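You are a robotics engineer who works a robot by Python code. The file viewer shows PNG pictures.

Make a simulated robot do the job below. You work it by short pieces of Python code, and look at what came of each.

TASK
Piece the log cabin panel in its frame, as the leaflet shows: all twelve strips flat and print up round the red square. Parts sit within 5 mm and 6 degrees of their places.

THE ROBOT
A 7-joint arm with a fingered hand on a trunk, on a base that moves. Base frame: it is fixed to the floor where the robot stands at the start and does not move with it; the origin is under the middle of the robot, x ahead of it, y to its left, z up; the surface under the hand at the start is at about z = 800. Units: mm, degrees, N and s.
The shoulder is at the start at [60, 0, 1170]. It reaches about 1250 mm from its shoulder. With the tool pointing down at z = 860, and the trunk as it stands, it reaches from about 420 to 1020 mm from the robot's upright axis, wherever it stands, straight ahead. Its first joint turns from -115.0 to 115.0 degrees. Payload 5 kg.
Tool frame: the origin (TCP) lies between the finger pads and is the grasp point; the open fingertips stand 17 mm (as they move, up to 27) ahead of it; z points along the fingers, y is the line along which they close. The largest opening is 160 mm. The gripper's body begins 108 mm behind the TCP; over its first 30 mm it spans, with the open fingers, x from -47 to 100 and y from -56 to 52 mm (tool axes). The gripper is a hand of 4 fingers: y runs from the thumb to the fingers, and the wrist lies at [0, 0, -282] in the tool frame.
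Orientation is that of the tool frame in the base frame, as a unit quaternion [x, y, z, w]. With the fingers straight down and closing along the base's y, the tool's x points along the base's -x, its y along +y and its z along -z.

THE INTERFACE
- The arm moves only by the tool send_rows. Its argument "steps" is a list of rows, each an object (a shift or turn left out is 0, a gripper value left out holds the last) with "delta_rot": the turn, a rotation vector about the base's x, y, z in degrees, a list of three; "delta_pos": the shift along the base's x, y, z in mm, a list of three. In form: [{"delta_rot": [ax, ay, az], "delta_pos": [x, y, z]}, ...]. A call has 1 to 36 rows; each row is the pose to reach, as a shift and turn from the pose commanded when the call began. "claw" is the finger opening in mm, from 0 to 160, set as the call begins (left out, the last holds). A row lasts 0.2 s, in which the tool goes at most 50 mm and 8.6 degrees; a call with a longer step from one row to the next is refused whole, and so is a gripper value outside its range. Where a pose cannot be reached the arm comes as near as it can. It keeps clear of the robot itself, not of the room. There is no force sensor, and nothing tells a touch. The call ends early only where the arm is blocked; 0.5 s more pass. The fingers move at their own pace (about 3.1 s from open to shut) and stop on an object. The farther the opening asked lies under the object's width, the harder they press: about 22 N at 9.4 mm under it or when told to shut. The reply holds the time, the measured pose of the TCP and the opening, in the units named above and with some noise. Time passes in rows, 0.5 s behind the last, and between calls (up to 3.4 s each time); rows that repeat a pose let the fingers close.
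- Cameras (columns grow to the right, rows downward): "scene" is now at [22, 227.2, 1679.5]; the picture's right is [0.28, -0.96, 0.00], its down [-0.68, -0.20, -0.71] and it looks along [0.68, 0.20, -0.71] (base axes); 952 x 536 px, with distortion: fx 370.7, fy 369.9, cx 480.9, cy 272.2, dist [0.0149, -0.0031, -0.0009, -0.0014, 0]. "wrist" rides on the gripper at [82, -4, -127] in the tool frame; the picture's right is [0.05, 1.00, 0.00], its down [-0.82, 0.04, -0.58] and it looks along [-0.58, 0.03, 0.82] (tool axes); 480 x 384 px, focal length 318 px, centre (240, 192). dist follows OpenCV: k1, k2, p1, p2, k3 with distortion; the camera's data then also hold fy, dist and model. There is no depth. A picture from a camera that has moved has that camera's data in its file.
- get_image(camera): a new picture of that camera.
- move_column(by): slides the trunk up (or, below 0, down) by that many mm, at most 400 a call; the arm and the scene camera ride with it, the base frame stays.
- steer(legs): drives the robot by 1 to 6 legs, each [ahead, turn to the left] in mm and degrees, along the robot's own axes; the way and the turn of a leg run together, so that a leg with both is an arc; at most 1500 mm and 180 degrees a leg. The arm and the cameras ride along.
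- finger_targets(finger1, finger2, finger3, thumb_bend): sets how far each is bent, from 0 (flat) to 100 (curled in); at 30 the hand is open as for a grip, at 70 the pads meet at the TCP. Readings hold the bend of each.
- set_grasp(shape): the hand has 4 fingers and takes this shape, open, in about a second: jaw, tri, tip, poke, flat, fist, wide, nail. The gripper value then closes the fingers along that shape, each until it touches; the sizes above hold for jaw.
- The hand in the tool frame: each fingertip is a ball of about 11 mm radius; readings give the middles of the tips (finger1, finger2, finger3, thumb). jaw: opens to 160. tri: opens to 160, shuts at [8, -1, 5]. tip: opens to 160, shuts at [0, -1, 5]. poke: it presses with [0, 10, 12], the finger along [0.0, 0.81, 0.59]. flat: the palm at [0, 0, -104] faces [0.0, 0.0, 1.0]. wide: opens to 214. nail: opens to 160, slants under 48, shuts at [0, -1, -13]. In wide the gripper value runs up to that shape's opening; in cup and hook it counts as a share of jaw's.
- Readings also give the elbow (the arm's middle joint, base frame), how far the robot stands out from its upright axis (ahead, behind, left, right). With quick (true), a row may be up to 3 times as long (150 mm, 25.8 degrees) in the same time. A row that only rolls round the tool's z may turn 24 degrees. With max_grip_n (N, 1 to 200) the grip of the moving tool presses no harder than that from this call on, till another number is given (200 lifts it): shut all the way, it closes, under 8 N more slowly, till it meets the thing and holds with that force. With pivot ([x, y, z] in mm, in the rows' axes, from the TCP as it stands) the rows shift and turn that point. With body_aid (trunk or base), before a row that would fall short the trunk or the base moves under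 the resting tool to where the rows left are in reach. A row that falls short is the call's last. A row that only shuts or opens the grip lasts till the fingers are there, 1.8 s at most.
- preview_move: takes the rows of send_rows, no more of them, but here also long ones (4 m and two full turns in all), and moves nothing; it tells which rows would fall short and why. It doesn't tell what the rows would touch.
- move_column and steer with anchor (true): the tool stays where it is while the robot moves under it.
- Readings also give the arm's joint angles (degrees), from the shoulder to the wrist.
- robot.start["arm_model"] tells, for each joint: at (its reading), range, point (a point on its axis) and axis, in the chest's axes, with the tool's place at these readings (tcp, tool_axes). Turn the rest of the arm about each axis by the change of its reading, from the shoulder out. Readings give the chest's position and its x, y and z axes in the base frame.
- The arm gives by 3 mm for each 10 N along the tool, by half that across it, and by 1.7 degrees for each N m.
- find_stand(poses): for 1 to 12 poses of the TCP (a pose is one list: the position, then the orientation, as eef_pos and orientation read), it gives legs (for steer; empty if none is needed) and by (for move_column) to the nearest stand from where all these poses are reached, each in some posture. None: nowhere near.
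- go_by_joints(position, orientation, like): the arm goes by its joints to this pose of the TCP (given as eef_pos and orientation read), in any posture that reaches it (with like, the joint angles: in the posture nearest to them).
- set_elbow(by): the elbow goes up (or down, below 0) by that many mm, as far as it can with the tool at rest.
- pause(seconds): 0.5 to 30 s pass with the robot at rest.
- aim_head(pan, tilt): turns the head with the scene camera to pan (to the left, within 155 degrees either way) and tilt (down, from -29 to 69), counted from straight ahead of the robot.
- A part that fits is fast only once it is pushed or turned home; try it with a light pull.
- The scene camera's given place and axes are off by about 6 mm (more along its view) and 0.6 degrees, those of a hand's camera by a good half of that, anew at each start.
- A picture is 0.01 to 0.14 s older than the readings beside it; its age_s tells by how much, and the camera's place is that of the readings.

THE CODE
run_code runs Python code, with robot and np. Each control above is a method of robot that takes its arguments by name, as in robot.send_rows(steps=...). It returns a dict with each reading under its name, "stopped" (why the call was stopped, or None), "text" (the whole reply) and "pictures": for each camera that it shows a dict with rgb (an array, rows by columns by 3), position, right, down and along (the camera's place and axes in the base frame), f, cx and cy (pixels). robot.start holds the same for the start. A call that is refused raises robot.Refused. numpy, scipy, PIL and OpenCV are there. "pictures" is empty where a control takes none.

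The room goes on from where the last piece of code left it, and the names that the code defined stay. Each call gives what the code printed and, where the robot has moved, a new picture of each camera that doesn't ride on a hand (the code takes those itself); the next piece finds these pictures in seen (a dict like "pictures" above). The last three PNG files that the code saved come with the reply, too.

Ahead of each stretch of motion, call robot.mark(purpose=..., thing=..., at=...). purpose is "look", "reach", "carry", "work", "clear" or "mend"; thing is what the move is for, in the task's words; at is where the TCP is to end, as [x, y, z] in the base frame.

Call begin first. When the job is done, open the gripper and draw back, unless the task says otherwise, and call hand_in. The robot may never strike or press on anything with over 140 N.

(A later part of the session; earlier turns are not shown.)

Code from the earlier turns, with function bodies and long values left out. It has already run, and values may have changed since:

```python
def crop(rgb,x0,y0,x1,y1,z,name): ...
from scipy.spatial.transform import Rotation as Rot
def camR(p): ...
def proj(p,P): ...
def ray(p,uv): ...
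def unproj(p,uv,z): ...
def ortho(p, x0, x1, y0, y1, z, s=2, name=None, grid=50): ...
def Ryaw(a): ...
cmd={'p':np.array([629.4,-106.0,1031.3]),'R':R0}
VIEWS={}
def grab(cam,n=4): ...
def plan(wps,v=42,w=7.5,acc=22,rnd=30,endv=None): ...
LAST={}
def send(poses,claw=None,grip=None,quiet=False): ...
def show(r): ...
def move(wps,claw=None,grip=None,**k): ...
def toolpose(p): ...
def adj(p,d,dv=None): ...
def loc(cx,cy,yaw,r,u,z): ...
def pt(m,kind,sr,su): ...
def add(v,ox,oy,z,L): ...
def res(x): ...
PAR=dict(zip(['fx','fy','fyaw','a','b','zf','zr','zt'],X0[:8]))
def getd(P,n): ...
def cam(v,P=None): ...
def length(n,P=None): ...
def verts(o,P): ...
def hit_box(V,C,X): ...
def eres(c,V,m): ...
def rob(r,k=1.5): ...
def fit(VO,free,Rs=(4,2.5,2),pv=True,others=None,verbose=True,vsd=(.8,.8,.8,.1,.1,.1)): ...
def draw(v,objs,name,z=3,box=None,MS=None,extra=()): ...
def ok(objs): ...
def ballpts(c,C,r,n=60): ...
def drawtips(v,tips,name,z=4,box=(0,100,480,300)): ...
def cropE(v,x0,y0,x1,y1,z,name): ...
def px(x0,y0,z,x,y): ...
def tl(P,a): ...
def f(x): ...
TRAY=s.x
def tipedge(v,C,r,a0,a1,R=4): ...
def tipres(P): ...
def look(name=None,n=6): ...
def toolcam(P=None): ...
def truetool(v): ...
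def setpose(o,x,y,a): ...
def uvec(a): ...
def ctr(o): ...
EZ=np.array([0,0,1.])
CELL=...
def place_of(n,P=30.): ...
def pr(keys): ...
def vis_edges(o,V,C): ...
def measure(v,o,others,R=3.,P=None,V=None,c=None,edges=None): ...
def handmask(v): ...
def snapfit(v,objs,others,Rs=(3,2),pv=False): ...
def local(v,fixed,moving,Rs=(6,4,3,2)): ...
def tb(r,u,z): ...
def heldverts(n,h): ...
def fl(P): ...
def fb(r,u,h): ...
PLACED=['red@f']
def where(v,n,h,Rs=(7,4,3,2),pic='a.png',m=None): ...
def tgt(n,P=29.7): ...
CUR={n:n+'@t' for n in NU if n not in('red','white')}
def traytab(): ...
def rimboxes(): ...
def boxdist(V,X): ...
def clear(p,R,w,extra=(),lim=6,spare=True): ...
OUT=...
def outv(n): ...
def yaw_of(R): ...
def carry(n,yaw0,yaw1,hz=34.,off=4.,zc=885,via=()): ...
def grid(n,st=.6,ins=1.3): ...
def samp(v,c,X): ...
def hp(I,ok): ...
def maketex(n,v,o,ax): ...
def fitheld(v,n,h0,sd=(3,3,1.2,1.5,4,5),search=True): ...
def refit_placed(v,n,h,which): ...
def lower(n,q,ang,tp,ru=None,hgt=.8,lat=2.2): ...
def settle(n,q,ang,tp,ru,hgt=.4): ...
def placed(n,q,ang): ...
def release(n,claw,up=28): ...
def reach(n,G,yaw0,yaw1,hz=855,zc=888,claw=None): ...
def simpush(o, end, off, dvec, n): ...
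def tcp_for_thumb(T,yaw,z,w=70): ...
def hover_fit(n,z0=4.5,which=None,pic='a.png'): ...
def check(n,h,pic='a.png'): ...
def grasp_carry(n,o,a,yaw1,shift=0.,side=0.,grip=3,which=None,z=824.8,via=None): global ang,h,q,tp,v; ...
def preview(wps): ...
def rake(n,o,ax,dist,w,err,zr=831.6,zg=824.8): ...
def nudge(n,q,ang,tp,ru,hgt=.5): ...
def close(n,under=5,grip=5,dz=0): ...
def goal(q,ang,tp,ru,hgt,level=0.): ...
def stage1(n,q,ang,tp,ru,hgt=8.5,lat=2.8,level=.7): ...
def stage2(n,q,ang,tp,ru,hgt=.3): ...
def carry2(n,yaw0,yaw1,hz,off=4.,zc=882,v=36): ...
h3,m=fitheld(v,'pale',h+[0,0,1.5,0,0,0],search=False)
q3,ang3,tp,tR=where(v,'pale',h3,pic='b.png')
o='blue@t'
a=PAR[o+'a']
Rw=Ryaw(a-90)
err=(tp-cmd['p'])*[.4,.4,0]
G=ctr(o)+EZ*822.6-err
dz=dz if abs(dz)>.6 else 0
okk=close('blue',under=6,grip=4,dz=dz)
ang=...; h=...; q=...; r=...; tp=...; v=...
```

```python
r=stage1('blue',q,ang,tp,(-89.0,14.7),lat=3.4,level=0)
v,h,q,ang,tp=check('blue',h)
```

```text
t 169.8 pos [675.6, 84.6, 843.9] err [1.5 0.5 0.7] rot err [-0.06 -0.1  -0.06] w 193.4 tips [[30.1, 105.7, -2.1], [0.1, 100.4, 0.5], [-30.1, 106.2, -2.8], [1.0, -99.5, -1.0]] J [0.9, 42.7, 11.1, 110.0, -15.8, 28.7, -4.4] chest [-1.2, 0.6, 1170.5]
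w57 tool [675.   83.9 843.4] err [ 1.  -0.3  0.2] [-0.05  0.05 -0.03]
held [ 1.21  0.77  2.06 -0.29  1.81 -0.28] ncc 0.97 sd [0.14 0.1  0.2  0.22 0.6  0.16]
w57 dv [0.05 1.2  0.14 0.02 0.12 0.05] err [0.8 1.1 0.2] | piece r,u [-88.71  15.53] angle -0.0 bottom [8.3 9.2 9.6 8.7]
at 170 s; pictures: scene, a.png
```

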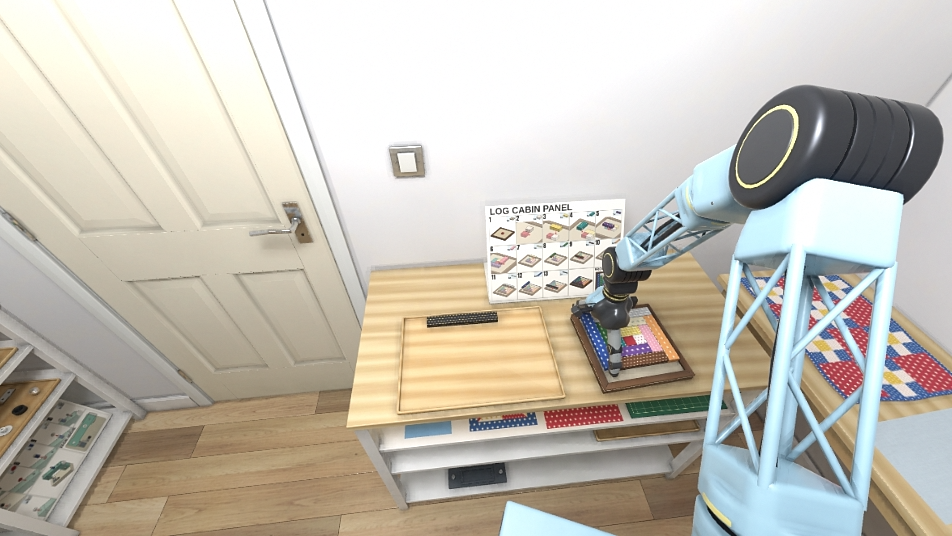

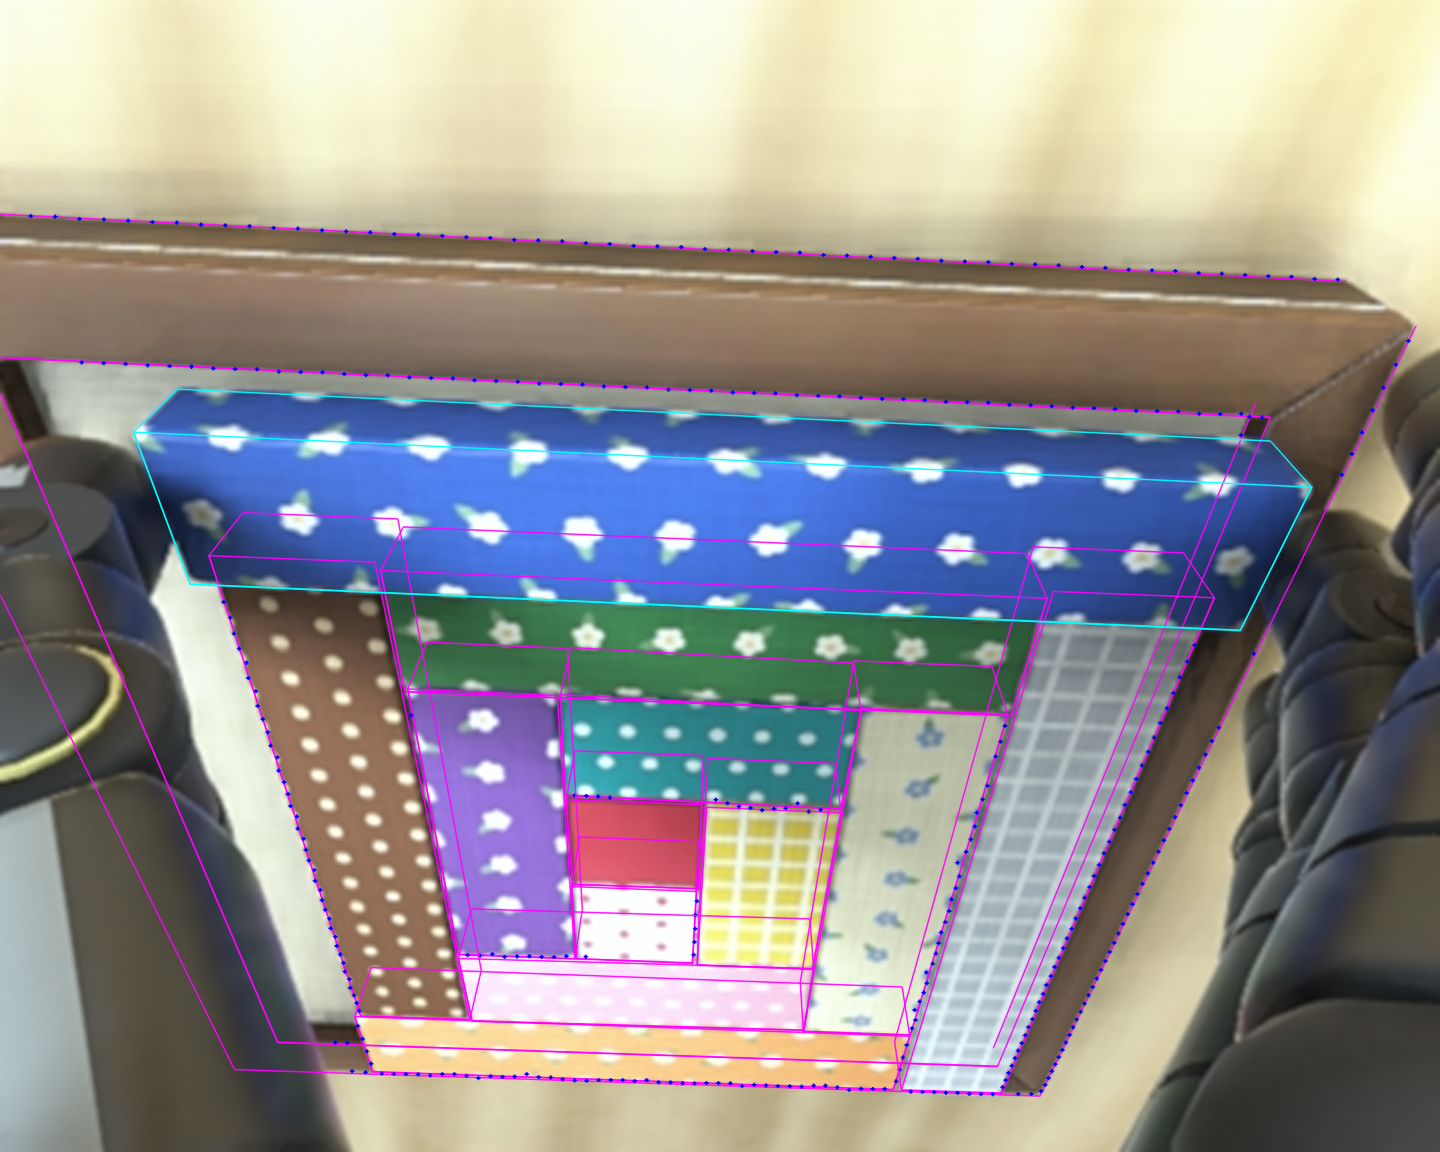

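```python
r=stage2('blue',q,ang,tp,(-89.4,14.7),1.0)
v,h,q,ang,tp=check('blue',h)
```

```text
t 170.9 pos [673.1, 84.4, 835.4] err [0.1 0.  0.1] rot err [-0.06 -0.1  -0.06] w 193.4 tips [[30.1, 105.7, -2.1], [0.1, 100.4, 0.5], [-30.1, 106.2, -2.8], [1.0, -99.5, -1.0]] J [0.6, 43.2, 10.7, 110.3, -16.0, 27.8, -4.1] chest [-1.2, 0.5, 1170.5]
w58 tool [672.8  84.6 835.3] err [-0.3  0.2  0.1] [-0.09 -0.04 -0.02]
held [ 1.06  0.81  2.15 -0.25  0.06 -0.23] ncc 0.97 sd [0.14 0.1  0.19 0.22 0.61 0.16]
w58 dv [-0.23  0.33  1.02  0.07  0.15  0.04] err [-0.8  0.8  0.9] | piece r,u [-89.47  13.2 ] angle -0.05 bottom [1.3 1.4 1.8 1.8]
at 171 s; pictures: scene, a.png
```

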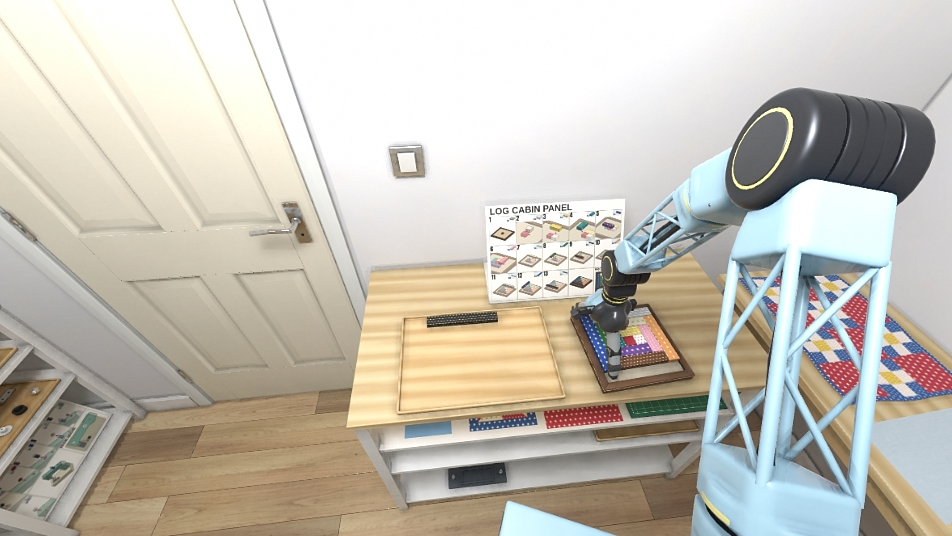

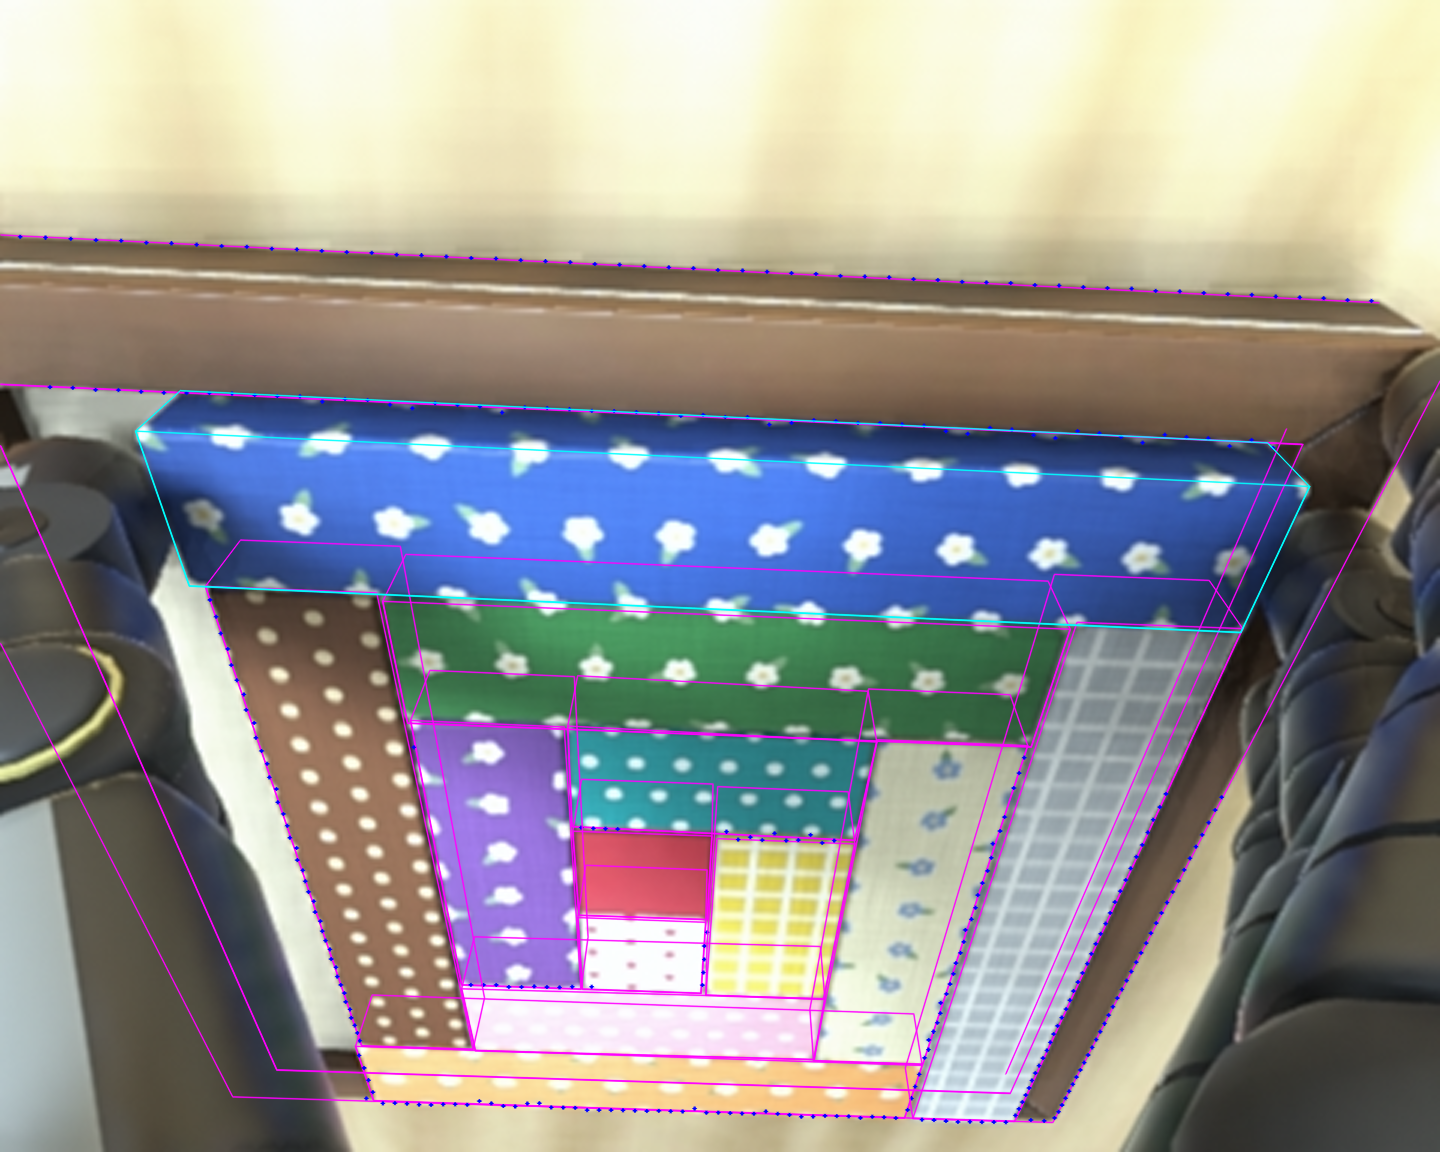

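```python
nudge('blue',q,ang,tp,(-89.2,15.5),1.1); v,h,q,ang,tp=check('blue',h)
```

```text
w59 tool [674.7  85.1 836. ] err [-0.5 -0.   1.2] [ 0.06 -0.05 -0.17]
held [ 1.11  0.77  2.17 -0.26  0.01 -0.26] ncc 0.98 sd [0.14 0.1  0.19 0.22 0.62 0.16]
w59 dv [-0.24  0.14 -0.21 -0.01  0.12  0.12] err [-0.8  0.3  0.9] | piece r,u [-88.79  15.2 ] angle -0.04 bottom [0.7 0.8 1.4 1.4]
at 171 s; pictures: scene, a.png
```

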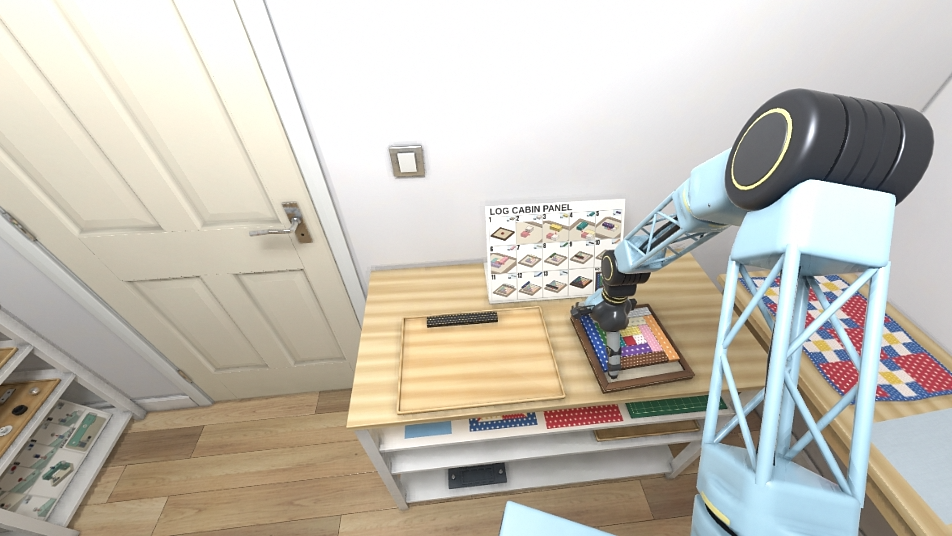

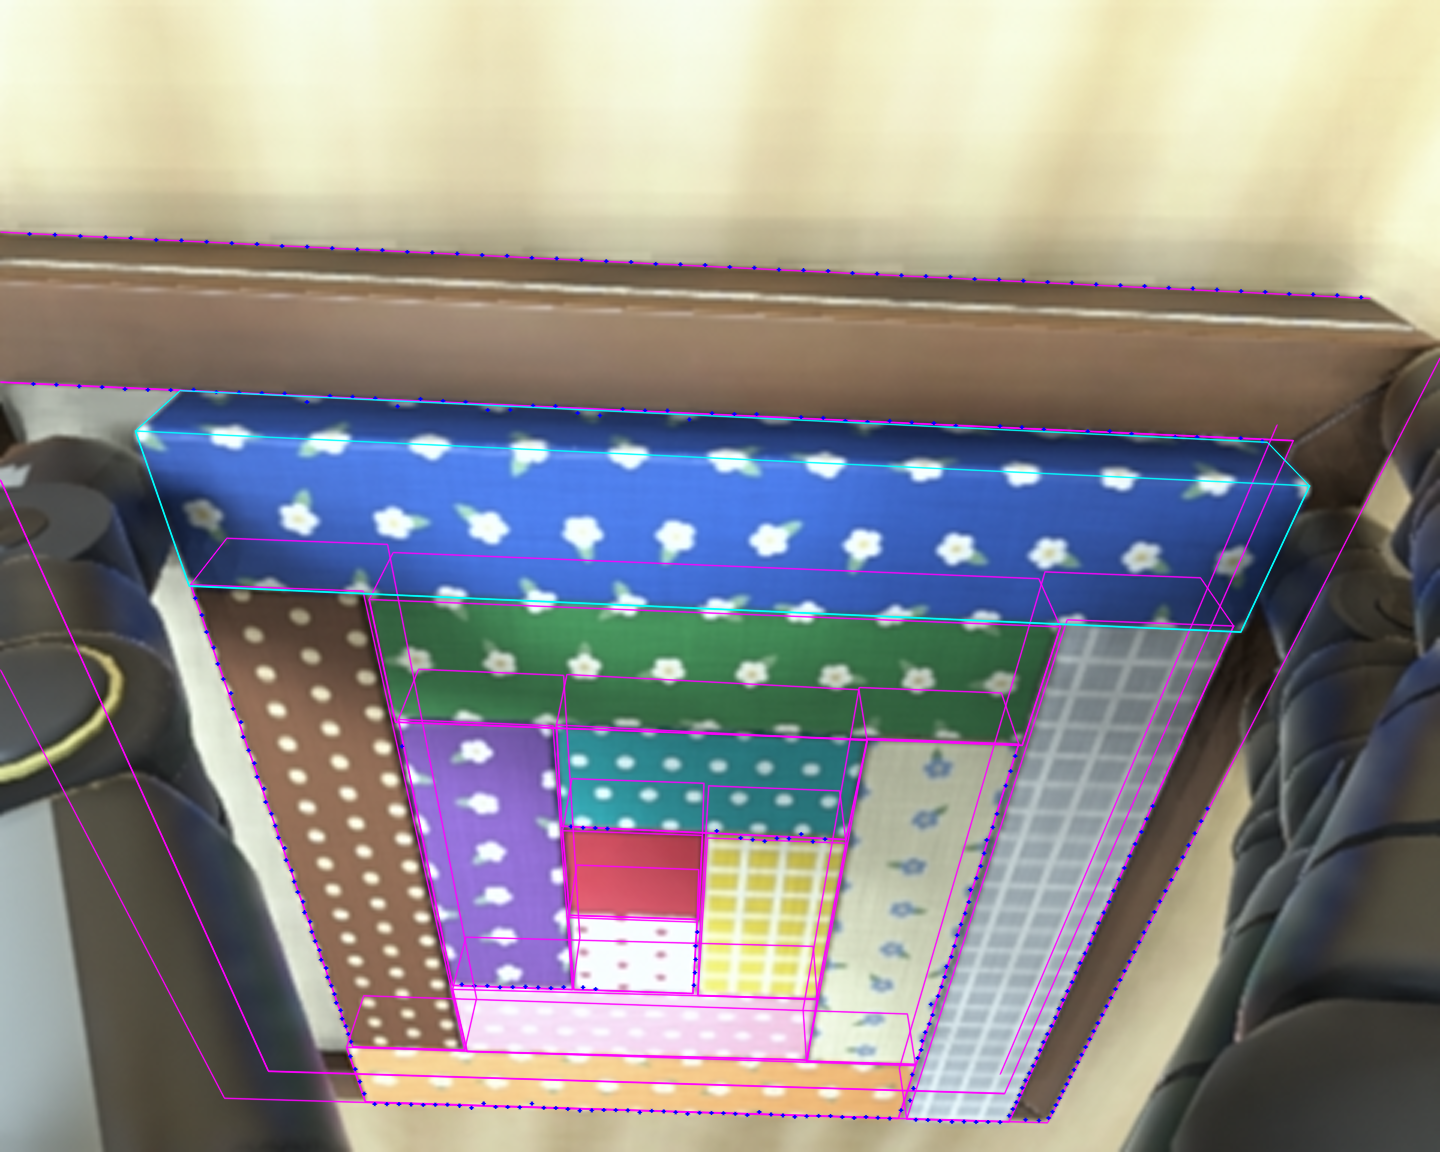

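```python
placed('blue',q,ang)
robot.mark(purpose='clear',thing='blue strip',at=[float(x) for x in cmd['p']+EZ*28])
r=robot.set_grasp(shape='wide'); show(r)
v=look(); h3,m=fitheld(v,'blue',h+[0,0,1.2,0,0,0],search=False); q3,ang3,tp,tR=where(v,'blue',h3,pic='b.png')
TILT=Rot.from_rotvec([-1.3,-6.5,0],degrees=True)
o='black@t'; a=PAR[o+'a']; Rb=Ryaw(a-90)*TILT
Gb=ctr(o)+EZ*822.2-Rb.apply([0,0,-10.15])
if q3[4:,2].max()<1.8:
    P=cmd['p'].copy(); T=Gb+EZ*26; d=(T-P)*[1,1,0]; d/=np.linalg.norm(d); y0=PAR['fyaw']-90; y1=a-90
    robot.mark(purpose='reach',thing='black strip',at=[float(x) for x in Gb])
    A=P+d*30; A[2]=878; B=T-d*40-uvec(TRAY[0])*12; B[2]=868
    r=move([(P+EZ*24,cmd['R']),(A,Ryaw(y0+(y1-y0)*.1)),((A+B)/2+EZ*5-uvec(TRAY[0])*15,Ryaw(y0+(y1-y0)*.6)),(B,Rb),(T,Rb)],rnd=40,endv=10)
    v=look(); VIEWS[v]['mask']=np.zeros((384,480),bool); VIEWS[v]['mask'][:,:22]=True; VIEWS[v]['mask'][:,440:]=True
    MS,tp,tR=local(v,[],[o],Rs=(6,4,3,2)); draw(v,list(CUR.values()),'a.png',MS=MS,extra=list(rimboxes().values()))
    maketex('black',v,o,PAR[o+'a']); traytab()
```

```text
t 172.2 pos [674.0, 85.5, 834.3] err [-1.2  0.3 -0.5] rot err [-0.12 -0.19 -0.11] w 184.5 tips [[29.9, 109.1, -4.4], [0.0, 102.9, -1.3], [-29.4, 109.9, -5.4], [-0.1, -103.1, -2.7]] J [0.5, 43.5, 10.7, 110.0, -15.9, 27.9, -4.1] chest [-1.1, 0.5, 1170.4]
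w60 tool [674.2  84.6 834.7] err [-1.  -0.5 -0.1] [-0.08  0.08 -0.12]
held [ 1.07  0.55  2.59 -0.17 -0.03 -0.27] ncc 0.99 sd [0.14 0.1  0.19 0.21 0.65 0.15]
w60 dv [0.39 0.66 0.19 0.06 0.1  0.1 ] err [-0.7  0.4 -0.1] | piece r,u [-88.83  15.15] angle 0.0 bottom [-0.3 -0.3 -0.3 -0.3]
t 176.3 pos [658.8, 472.9, 837.4] err [-0.7  1.6 -0.7] rot err [ 0.13  0.09 -0.07] w 212.6 tips [[30.2, 117.1, -11.4], [-0.4, 118.6, -12.3], [-29.6, 117.5, -11.7], [0.2, -118.9, -15.7]] J [-19.2, 54.4, 28.4, 91.5, -39.8, 37.5, -44.1] chest [-0.1, 0.5, 1169.7]
w61 tool [658.5 471.  837.2] err [-1.  -0.3 -0.9] [-0.    0.14 -0.09]
w61 dv [ 0.01 -0.    1.01 -0.   -0.03 -0.  ] true tool [658.5 471.  838.2] err [-1.  -0.3  0.1] [-0.    0.11 -0.09]
black@tx=656.74 black@ty=470.99 black@ta=111.55
black ends [-89.5 784.2] [-297.7  785.1] ang 89.8
at 176 s; pictures: scene, b.png, a.png
```

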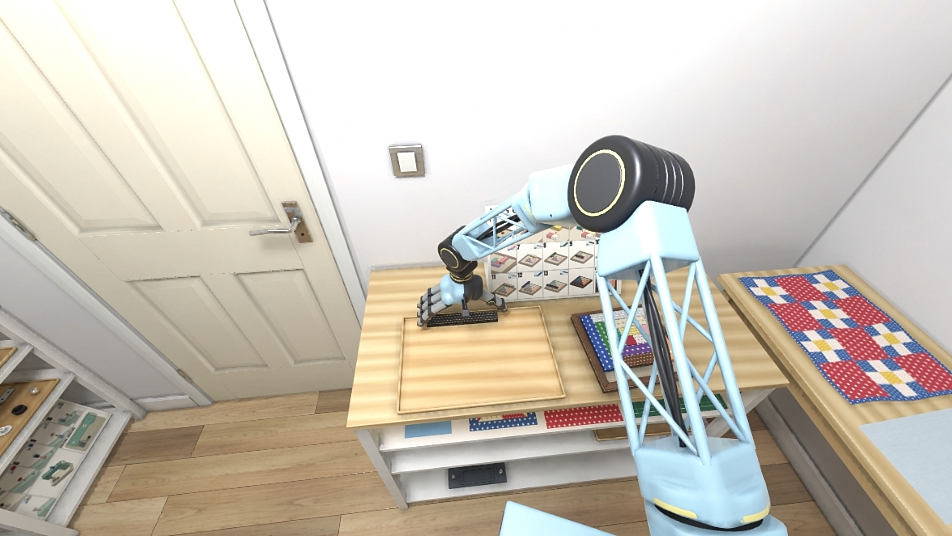

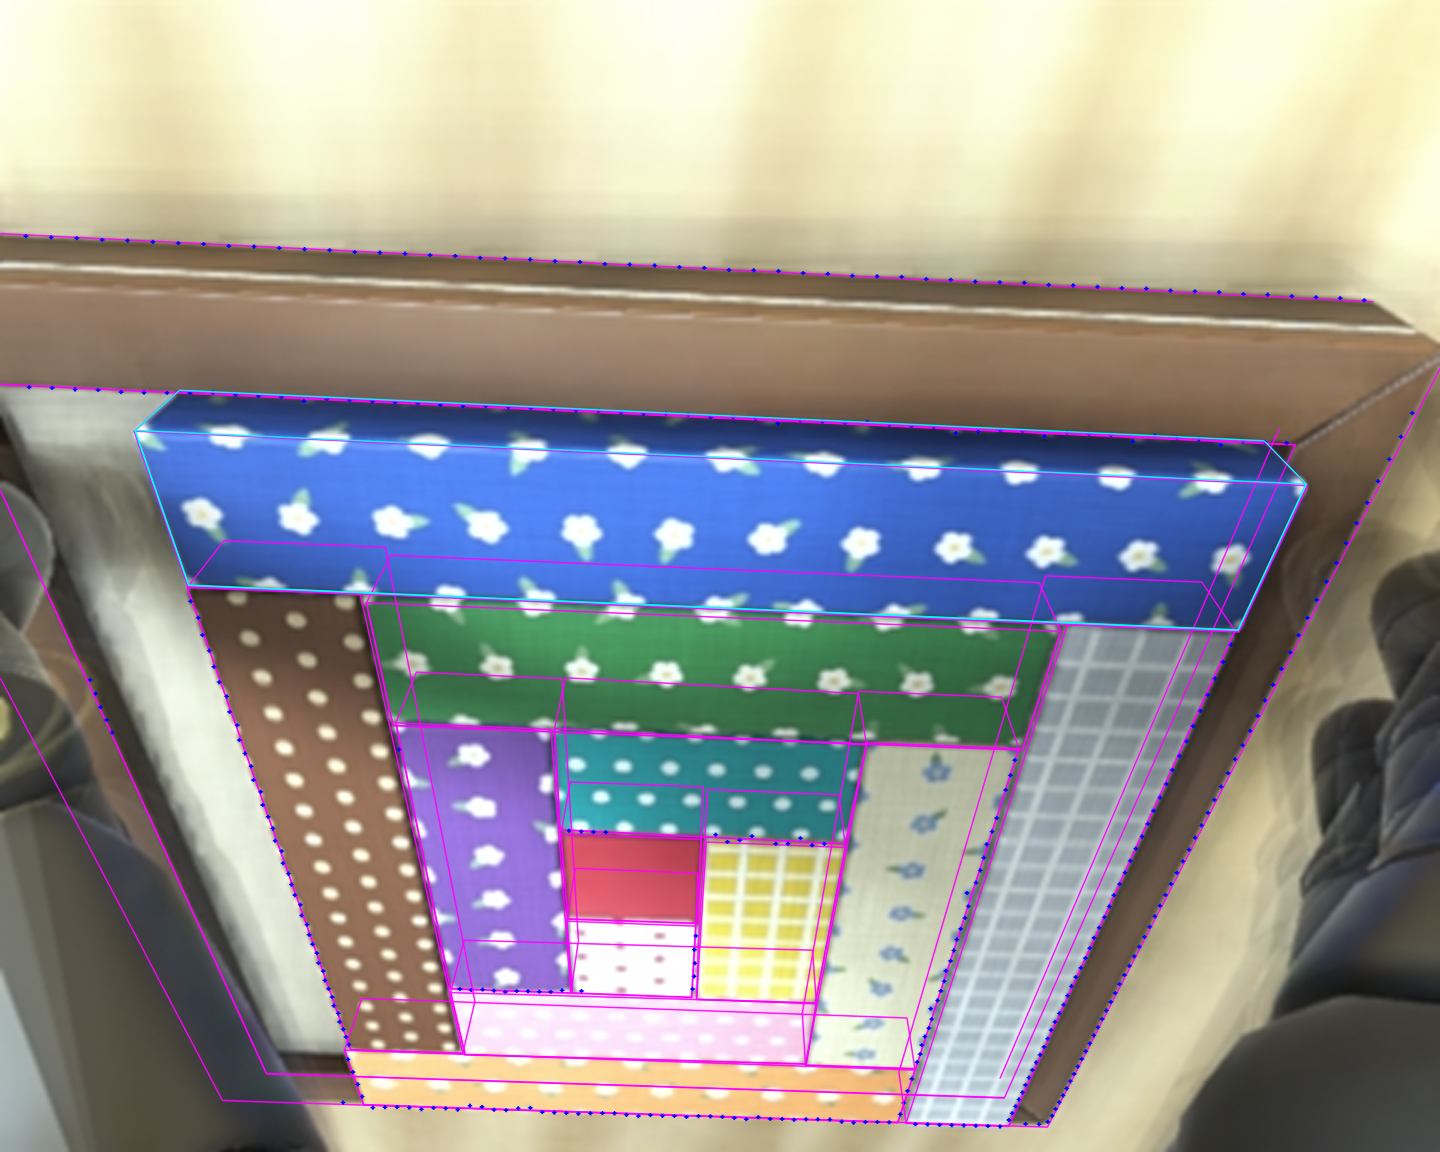

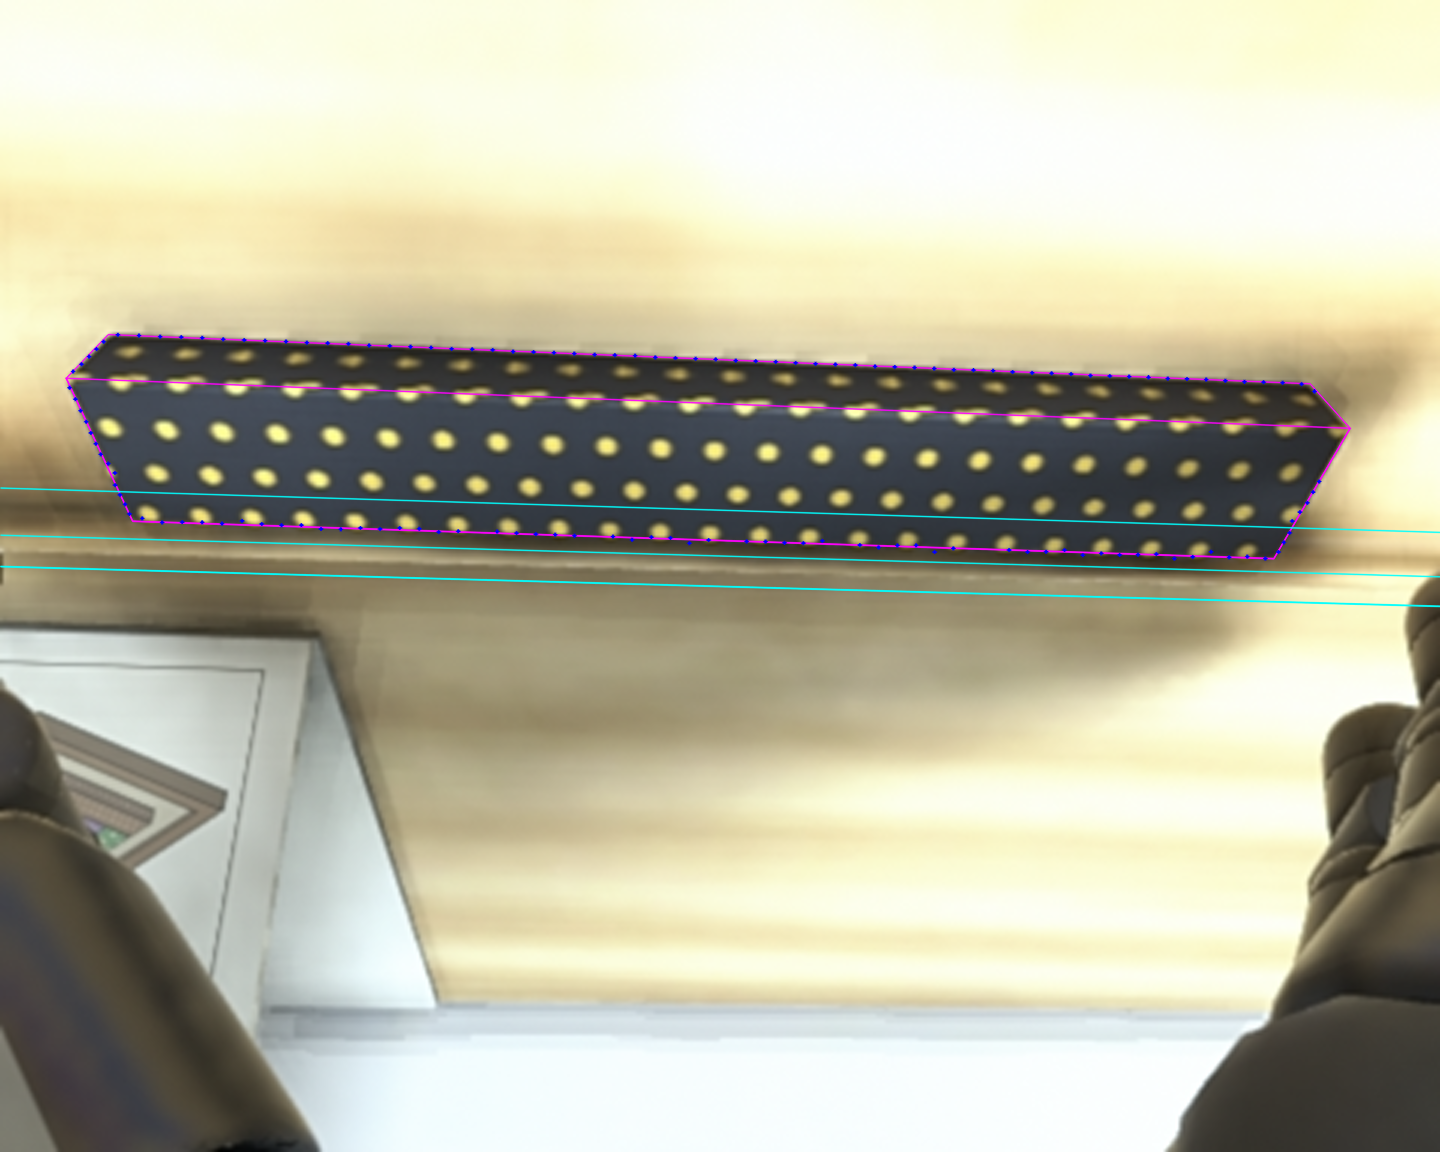

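```python
import inspect
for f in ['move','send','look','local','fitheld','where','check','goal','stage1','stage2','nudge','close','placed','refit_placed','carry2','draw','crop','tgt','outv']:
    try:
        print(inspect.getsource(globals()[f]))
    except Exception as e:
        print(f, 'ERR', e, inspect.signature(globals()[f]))
print(cmd)
```

```text
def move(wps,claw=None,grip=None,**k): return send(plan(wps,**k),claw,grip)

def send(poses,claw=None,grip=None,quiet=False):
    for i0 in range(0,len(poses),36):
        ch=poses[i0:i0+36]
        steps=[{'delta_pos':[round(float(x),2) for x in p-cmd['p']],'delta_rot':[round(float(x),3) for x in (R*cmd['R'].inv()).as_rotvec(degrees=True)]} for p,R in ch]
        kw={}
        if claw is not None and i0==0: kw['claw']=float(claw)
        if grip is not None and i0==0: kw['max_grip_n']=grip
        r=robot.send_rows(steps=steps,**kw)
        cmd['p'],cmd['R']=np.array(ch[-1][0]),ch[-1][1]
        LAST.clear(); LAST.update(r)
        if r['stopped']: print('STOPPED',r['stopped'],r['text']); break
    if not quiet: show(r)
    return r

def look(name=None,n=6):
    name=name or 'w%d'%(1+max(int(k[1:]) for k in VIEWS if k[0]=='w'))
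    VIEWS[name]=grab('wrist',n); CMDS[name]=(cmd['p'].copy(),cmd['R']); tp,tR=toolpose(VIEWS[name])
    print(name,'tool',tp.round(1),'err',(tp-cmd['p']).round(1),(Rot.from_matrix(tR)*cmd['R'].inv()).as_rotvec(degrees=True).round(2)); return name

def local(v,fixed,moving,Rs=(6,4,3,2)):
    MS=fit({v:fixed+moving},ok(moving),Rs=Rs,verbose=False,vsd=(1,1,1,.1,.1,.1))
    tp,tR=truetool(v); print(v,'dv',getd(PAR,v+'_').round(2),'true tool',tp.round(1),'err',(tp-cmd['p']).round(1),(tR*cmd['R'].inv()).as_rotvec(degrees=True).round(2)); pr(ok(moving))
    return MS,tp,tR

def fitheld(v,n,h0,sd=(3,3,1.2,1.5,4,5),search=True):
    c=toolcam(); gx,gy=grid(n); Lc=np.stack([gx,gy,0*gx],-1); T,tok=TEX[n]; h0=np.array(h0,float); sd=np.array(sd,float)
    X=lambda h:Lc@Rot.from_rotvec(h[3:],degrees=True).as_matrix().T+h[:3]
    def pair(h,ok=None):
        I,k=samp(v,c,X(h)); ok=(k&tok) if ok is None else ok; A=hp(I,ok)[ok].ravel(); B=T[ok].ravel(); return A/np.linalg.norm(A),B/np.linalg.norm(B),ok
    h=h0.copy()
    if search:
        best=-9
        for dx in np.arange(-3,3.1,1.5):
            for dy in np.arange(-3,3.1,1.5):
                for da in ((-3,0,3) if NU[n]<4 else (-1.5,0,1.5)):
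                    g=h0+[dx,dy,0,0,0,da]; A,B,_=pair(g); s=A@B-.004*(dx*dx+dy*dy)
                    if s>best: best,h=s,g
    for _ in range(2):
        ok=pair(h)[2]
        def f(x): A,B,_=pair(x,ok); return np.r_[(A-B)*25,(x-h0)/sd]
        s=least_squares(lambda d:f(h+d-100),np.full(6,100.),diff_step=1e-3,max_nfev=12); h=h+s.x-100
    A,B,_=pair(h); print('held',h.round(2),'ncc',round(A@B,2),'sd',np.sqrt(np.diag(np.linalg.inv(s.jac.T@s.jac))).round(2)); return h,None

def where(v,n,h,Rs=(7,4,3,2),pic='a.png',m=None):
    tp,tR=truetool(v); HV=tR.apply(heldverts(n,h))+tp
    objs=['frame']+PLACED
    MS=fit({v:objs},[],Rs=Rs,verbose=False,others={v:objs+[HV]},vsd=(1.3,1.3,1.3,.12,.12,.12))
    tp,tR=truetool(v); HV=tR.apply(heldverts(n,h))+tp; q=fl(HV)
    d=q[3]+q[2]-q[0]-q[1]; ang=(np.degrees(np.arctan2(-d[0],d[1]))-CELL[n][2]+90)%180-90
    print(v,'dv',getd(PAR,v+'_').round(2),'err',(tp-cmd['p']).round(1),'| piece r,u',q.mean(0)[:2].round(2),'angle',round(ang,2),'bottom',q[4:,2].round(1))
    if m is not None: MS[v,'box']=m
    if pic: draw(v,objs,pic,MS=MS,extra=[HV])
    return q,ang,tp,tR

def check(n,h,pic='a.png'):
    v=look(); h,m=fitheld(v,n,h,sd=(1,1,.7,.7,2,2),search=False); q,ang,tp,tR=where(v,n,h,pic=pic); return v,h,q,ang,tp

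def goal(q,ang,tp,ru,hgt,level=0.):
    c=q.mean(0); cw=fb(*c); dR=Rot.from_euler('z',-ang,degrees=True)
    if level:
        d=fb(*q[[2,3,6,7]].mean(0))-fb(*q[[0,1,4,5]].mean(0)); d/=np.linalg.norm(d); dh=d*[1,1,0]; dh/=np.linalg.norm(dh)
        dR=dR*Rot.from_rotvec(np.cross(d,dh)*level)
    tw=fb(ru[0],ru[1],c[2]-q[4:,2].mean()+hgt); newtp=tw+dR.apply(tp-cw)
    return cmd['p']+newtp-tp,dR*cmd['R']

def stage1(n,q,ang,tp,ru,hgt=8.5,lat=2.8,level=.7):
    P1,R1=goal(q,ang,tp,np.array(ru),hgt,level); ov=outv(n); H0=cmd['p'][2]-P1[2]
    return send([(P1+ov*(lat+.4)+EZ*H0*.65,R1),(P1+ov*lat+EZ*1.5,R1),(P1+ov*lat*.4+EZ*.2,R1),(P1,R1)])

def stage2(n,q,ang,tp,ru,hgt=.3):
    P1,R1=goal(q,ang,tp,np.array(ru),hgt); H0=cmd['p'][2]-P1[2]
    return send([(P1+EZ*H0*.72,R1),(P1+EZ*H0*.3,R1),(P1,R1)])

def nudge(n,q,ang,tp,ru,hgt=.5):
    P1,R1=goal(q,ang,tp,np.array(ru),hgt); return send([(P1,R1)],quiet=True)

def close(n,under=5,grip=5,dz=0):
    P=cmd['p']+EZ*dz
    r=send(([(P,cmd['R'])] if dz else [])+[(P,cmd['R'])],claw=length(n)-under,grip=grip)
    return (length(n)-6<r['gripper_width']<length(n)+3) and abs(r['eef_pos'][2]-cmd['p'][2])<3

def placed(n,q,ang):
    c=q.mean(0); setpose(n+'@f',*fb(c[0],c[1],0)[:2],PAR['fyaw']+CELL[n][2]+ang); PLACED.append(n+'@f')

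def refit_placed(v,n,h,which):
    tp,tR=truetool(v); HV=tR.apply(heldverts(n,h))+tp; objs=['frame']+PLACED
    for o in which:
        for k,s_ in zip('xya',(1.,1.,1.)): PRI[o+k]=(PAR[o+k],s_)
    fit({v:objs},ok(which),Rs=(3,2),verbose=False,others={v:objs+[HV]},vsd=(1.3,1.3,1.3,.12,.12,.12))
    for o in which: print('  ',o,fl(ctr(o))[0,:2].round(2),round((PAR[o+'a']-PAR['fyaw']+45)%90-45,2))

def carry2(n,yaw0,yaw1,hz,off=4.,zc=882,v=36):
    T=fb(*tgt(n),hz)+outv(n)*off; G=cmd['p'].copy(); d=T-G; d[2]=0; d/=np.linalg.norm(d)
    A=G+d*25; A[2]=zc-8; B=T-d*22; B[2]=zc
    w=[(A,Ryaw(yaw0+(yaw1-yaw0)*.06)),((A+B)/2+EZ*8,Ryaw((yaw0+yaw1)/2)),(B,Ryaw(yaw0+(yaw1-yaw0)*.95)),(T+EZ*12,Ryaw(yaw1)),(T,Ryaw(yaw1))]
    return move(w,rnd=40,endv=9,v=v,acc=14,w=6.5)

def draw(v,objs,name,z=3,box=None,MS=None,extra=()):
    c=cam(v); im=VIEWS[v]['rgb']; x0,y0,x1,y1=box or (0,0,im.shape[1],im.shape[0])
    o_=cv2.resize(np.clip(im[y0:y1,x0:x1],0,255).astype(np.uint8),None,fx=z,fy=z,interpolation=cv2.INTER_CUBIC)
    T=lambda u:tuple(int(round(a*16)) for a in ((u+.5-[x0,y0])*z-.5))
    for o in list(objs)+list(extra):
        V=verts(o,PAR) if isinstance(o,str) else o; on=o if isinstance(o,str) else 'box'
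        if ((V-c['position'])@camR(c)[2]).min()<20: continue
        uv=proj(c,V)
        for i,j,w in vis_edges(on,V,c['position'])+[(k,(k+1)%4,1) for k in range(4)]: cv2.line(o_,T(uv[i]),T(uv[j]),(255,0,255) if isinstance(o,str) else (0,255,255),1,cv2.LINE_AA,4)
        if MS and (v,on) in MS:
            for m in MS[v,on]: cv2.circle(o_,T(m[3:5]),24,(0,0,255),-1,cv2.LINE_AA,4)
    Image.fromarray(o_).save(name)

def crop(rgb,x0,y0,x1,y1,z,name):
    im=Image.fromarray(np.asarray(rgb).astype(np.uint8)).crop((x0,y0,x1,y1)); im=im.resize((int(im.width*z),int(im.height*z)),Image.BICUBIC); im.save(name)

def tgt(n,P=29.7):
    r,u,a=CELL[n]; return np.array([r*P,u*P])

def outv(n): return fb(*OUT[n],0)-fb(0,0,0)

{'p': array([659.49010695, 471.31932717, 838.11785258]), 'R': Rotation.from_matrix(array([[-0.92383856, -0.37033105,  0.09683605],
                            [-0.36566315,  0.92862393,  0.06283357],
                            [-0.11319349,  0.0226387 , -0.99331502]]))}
at 176 s; pictures: none, as the robot has not moved
```

```python
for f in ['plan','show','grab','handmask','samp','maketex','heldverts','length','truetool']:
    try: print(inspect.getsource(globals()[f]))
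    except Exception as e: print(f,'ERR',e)
print({k:LAST[k] for k in LAST if k not in ('pictures','text')})
print(LAST.get('text'))
draw('w61',['black@t','tray'],'a.png',z=2)
```

```text
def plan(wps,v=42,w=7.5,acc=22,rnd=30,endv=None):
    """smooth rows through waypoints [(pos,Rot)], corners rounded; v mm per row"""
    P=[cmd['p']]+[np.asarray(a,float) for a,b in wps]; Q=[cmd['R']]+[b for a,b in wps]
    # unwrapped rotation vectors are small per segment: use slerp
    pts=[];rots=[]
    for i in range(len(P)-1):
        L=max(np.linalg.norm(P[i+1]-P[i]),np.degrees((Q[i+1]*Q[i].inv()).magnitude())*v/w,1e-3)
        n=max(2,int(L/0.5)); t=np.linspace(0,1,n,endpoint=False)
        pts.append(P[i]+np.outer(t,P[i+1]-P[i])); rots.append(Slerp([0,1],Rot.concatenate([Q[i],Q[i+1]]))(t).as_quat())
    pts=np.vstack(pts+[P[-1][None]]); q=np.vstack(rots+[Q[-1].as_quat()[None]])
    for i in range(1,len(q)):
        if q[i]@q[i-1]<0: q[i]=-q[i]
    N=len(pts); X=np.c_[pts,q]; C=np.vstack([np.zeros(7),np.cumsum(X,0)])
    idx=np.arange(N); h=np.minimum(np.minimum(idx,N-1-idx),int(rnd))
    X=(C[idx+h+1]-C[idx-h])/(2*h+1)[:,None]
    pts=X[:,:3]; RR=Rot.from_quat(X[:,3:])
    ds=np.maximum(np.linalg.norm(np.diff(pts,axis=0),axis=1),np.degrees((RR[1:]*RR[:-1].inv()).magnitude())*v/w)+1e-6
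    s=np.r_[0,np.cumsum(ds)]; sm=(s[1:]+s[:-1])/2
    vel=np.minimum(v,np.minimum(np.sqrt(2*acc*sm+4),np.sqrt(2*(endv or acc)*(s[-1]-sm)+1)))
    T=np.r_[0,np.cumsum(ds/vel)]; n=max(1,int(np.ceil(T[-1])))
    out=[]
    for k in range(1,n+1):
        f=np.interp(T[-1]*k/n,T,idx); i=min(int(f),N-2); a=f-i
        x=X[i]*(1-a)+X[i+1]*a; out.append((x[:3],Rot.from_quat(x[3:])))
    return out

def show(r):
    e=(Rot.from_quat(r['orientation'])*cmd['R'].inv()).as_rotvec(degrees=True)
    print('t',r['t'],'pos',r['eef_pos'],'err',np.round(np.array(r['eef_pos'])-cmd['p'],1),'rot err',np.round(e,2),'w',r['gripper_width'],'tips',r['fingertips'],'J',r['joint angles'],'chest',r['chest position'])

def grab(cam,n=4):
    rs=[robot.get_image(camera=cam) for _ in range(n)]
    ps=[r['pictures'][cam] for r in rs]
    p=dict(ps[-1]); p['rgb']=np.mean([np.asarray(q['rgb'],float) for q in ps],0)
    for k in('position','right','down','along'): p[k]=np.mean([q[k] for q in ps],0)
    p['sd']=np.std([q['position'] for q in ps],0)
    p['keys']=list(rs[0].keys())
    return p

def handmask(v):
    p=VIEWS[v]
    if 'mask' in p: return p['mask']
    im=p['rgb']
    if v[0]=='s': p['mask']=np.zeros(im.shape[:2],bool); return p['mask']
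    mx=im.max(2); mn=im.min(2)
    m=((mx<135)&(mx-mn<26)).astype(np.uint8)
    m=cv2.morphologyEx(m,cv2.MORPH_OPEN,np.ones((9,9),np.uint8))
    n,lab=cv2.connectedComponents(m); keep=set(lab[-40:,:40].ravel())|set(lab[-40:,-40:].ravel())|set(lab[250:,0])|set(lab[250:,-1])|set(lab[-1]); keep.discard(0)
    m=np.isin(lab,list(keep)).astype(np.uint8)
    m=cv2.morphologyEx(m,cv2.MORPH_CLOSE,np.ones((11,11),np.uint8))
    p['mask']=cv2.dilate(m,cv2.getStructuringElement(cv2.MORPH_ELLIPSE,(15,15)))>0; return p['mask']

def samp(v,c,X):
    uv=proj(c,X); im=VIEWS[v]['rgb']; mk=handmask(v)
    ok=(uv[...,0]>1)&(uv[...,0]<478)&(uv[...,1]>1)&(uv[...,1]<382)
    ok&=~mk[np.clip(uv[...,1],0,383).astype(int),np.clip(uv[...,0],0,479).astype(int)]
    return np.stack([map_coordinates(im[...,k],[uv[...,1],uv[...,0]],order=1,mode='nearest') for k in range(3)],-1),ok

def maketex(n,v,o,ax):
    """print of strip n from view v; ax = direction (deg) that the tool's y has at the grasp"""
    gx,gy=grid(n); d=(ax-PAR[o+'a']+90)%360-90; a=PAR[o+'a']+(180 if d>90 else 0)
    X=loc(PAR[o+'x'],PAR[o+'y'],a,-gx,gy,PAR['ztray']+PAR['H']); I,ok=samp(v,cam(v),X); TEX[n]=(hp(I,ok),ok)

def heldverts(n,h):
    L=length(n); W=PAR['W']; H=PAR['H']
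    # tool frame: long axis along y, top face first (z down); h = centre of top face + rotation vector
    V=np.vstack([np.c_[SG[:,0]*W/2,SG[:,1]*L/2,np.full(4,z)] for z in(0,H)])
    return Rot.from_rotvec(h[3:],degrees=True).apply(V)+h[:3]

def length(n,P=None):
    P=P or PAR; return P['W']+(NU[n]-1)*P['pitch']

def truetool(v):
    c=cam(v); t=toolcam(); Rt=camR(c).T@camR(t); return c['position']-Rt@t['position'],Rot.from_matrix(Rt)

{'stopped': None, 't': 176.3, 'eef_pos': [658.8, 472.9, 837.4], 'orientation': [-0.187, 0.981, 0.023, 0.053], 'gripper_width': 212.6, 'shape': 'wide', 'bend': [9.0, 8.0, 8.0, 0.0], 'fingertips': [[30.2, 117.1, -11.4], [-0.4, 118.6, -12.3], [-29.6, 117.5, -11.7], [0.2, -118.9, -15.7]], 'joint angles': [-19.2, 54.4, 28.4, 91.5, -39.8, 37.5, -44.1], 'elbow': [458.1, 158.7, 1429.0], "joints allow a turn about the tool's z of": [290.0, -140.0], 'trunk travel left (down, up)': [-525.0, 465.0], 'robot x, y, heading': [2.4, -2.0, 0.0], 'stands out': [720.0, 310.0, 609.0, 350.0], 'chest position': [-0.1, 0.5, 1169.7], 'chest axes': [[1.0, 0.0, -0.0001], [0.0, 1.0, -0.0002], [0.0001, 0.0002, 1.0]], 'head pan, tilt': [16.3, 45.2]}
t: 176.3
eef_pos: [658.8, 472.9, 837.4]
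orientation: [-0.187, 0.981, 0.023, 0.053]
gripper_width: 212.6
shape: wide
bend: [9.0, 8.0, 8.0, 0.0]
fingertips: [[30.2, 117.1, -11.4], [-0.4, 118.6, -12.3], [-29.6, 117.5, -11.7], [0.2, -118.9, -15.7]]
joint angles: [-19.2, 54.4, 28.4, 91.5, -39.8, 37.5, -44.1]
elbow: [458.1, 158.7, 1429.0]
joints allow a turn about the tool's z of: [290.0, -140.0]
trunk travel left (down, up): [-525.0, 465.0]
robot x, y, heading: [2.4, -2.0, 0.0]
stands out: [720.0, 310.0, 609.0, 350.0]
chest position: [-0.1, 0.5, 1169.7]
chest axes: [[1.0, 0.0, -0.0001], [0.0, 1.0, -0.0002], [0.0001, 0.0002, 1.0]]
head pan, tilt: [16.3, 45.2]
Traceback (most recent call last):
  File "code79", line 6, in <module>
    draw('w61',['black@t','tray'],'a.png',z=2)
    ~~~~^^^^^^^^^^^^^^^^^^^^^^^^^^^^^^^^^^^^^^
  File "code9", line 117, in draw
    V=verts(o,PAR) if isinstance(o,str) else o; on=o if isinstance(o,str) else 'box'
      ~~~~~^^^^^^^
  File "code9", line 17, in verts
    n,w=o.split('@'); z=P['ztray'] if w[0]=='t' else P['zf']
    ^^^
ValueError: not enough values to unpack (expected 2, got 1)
at 176 s; pictures: none, as the robot has not moved
```

```python
draw('w61',['black@t'],'a.png',z=2)
tp,tR=truetool('w61'); err=tp-cmd['p']
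Gb=ctr('black@t')+EZ*822.2-Rb.apply([0,0,-10.15]); print('ctr',ctr('black@t'),'Gb',Gb,'err',err, 'L',length('black'))
V=verts('black@t',PAR); print('black in tray coords',tl(V).round(1))
for nm,t in zip(['f1','f2','f3','th'],LAST['fingertips']):
    P=Gb+Rb.apply(t); print(nm,P.round(1),tl(P[None]).round(1))
print({k:round(float(PAR[k]),2) for k in PAR if not (k[0] in 'ws' and '_' in k) and '@' not in k})
print(OUT['black'],CELL['black'],CUR)
```

```text
ctr [656.73943839 470.99038805   0.        ] Gb [657.72232428 471.62814877 812.11785258] err [-1.02405078 -0.28218898  0.13101679] L 208.22436174113648
Traceback (most recent call last):
  File "code80", line 4, in <module>
    V=verts('black@t',PAR); print('black in tray coords',tl(V).round(1))
                                                         ~~^^^
TypeError: tl() missing 1 required positional argument: 'a'
at 176 s; pictures: a.png
```

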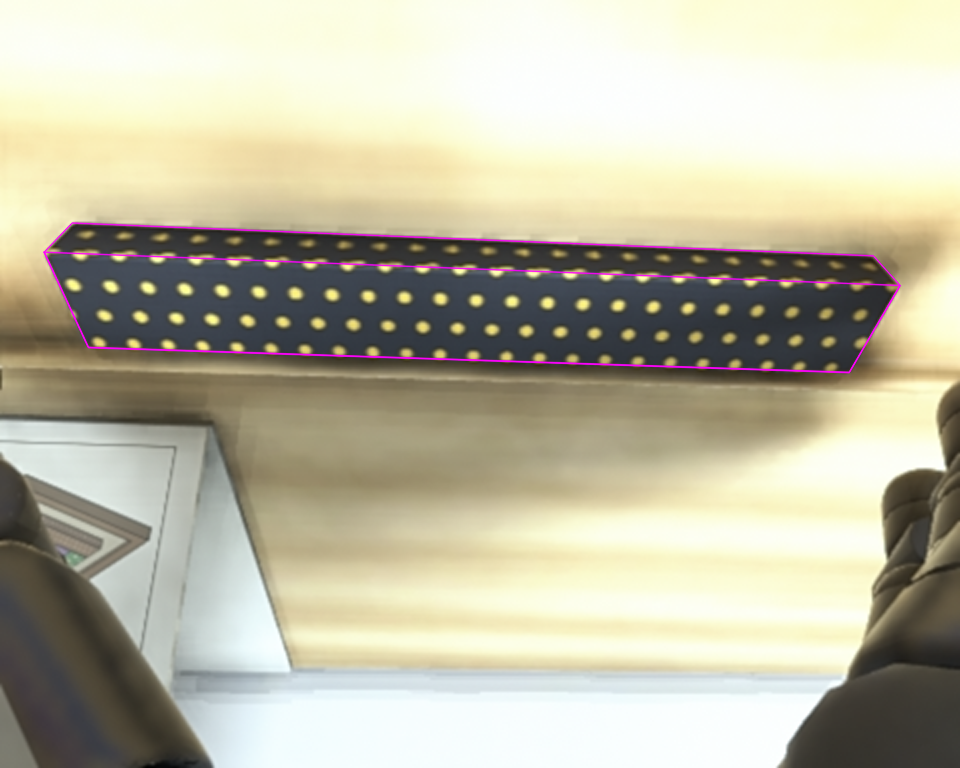

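```python
print({k:round(float(PAR[k]),2) for k in PAR if not (k[0] in 'ws' and '_' in k) and '@' not in k})
print(OUT['black'],CELL['black'],CUR)
for nm,t in zip(['f1','f2','f3','th'],LAST['fingertips']):
    P=Gb+Rb.apply(t); print(nm,P.round(1))
```

```text
{'fx': 699.79, 'fy': 0.27, 'fyaw': 25.94, 'a': 105.71, 'b': 122.37, 'zf': 818.19, 'zr': 823.75, 'zt': 802.79, 'W': 28.87, 'H': 14.23, 'pitch': 29.89, 'ztray': 806.06, 'dw0': 0.99, 'ds0': -0.94, 'dw1': -3.47, 'ds1': 1.23, 'dw2': -0.94, 'ds2': -5.29, 'dw3': 0.48, 'ds3': -0.48, 'dw4': 0.36, 'ds4': -0.14, 'dw5': 0.27, 'ds5': -0.28, 'Rf': 10.76, 'Rt': 13.49, 'he0': -0.05, 'he1': -0.03, 'he2': -0.01}
(0, -1) (0, -3, 90) {'black': 'black@t'}
f1 [585.4 568.6 822.7]
f2 [613.  581.1 827.1]
f3 [640.4 590.8 829.8]
th [700.  360.2 825. ]
at 176 s; pictures: none, as the robot has not moved
```

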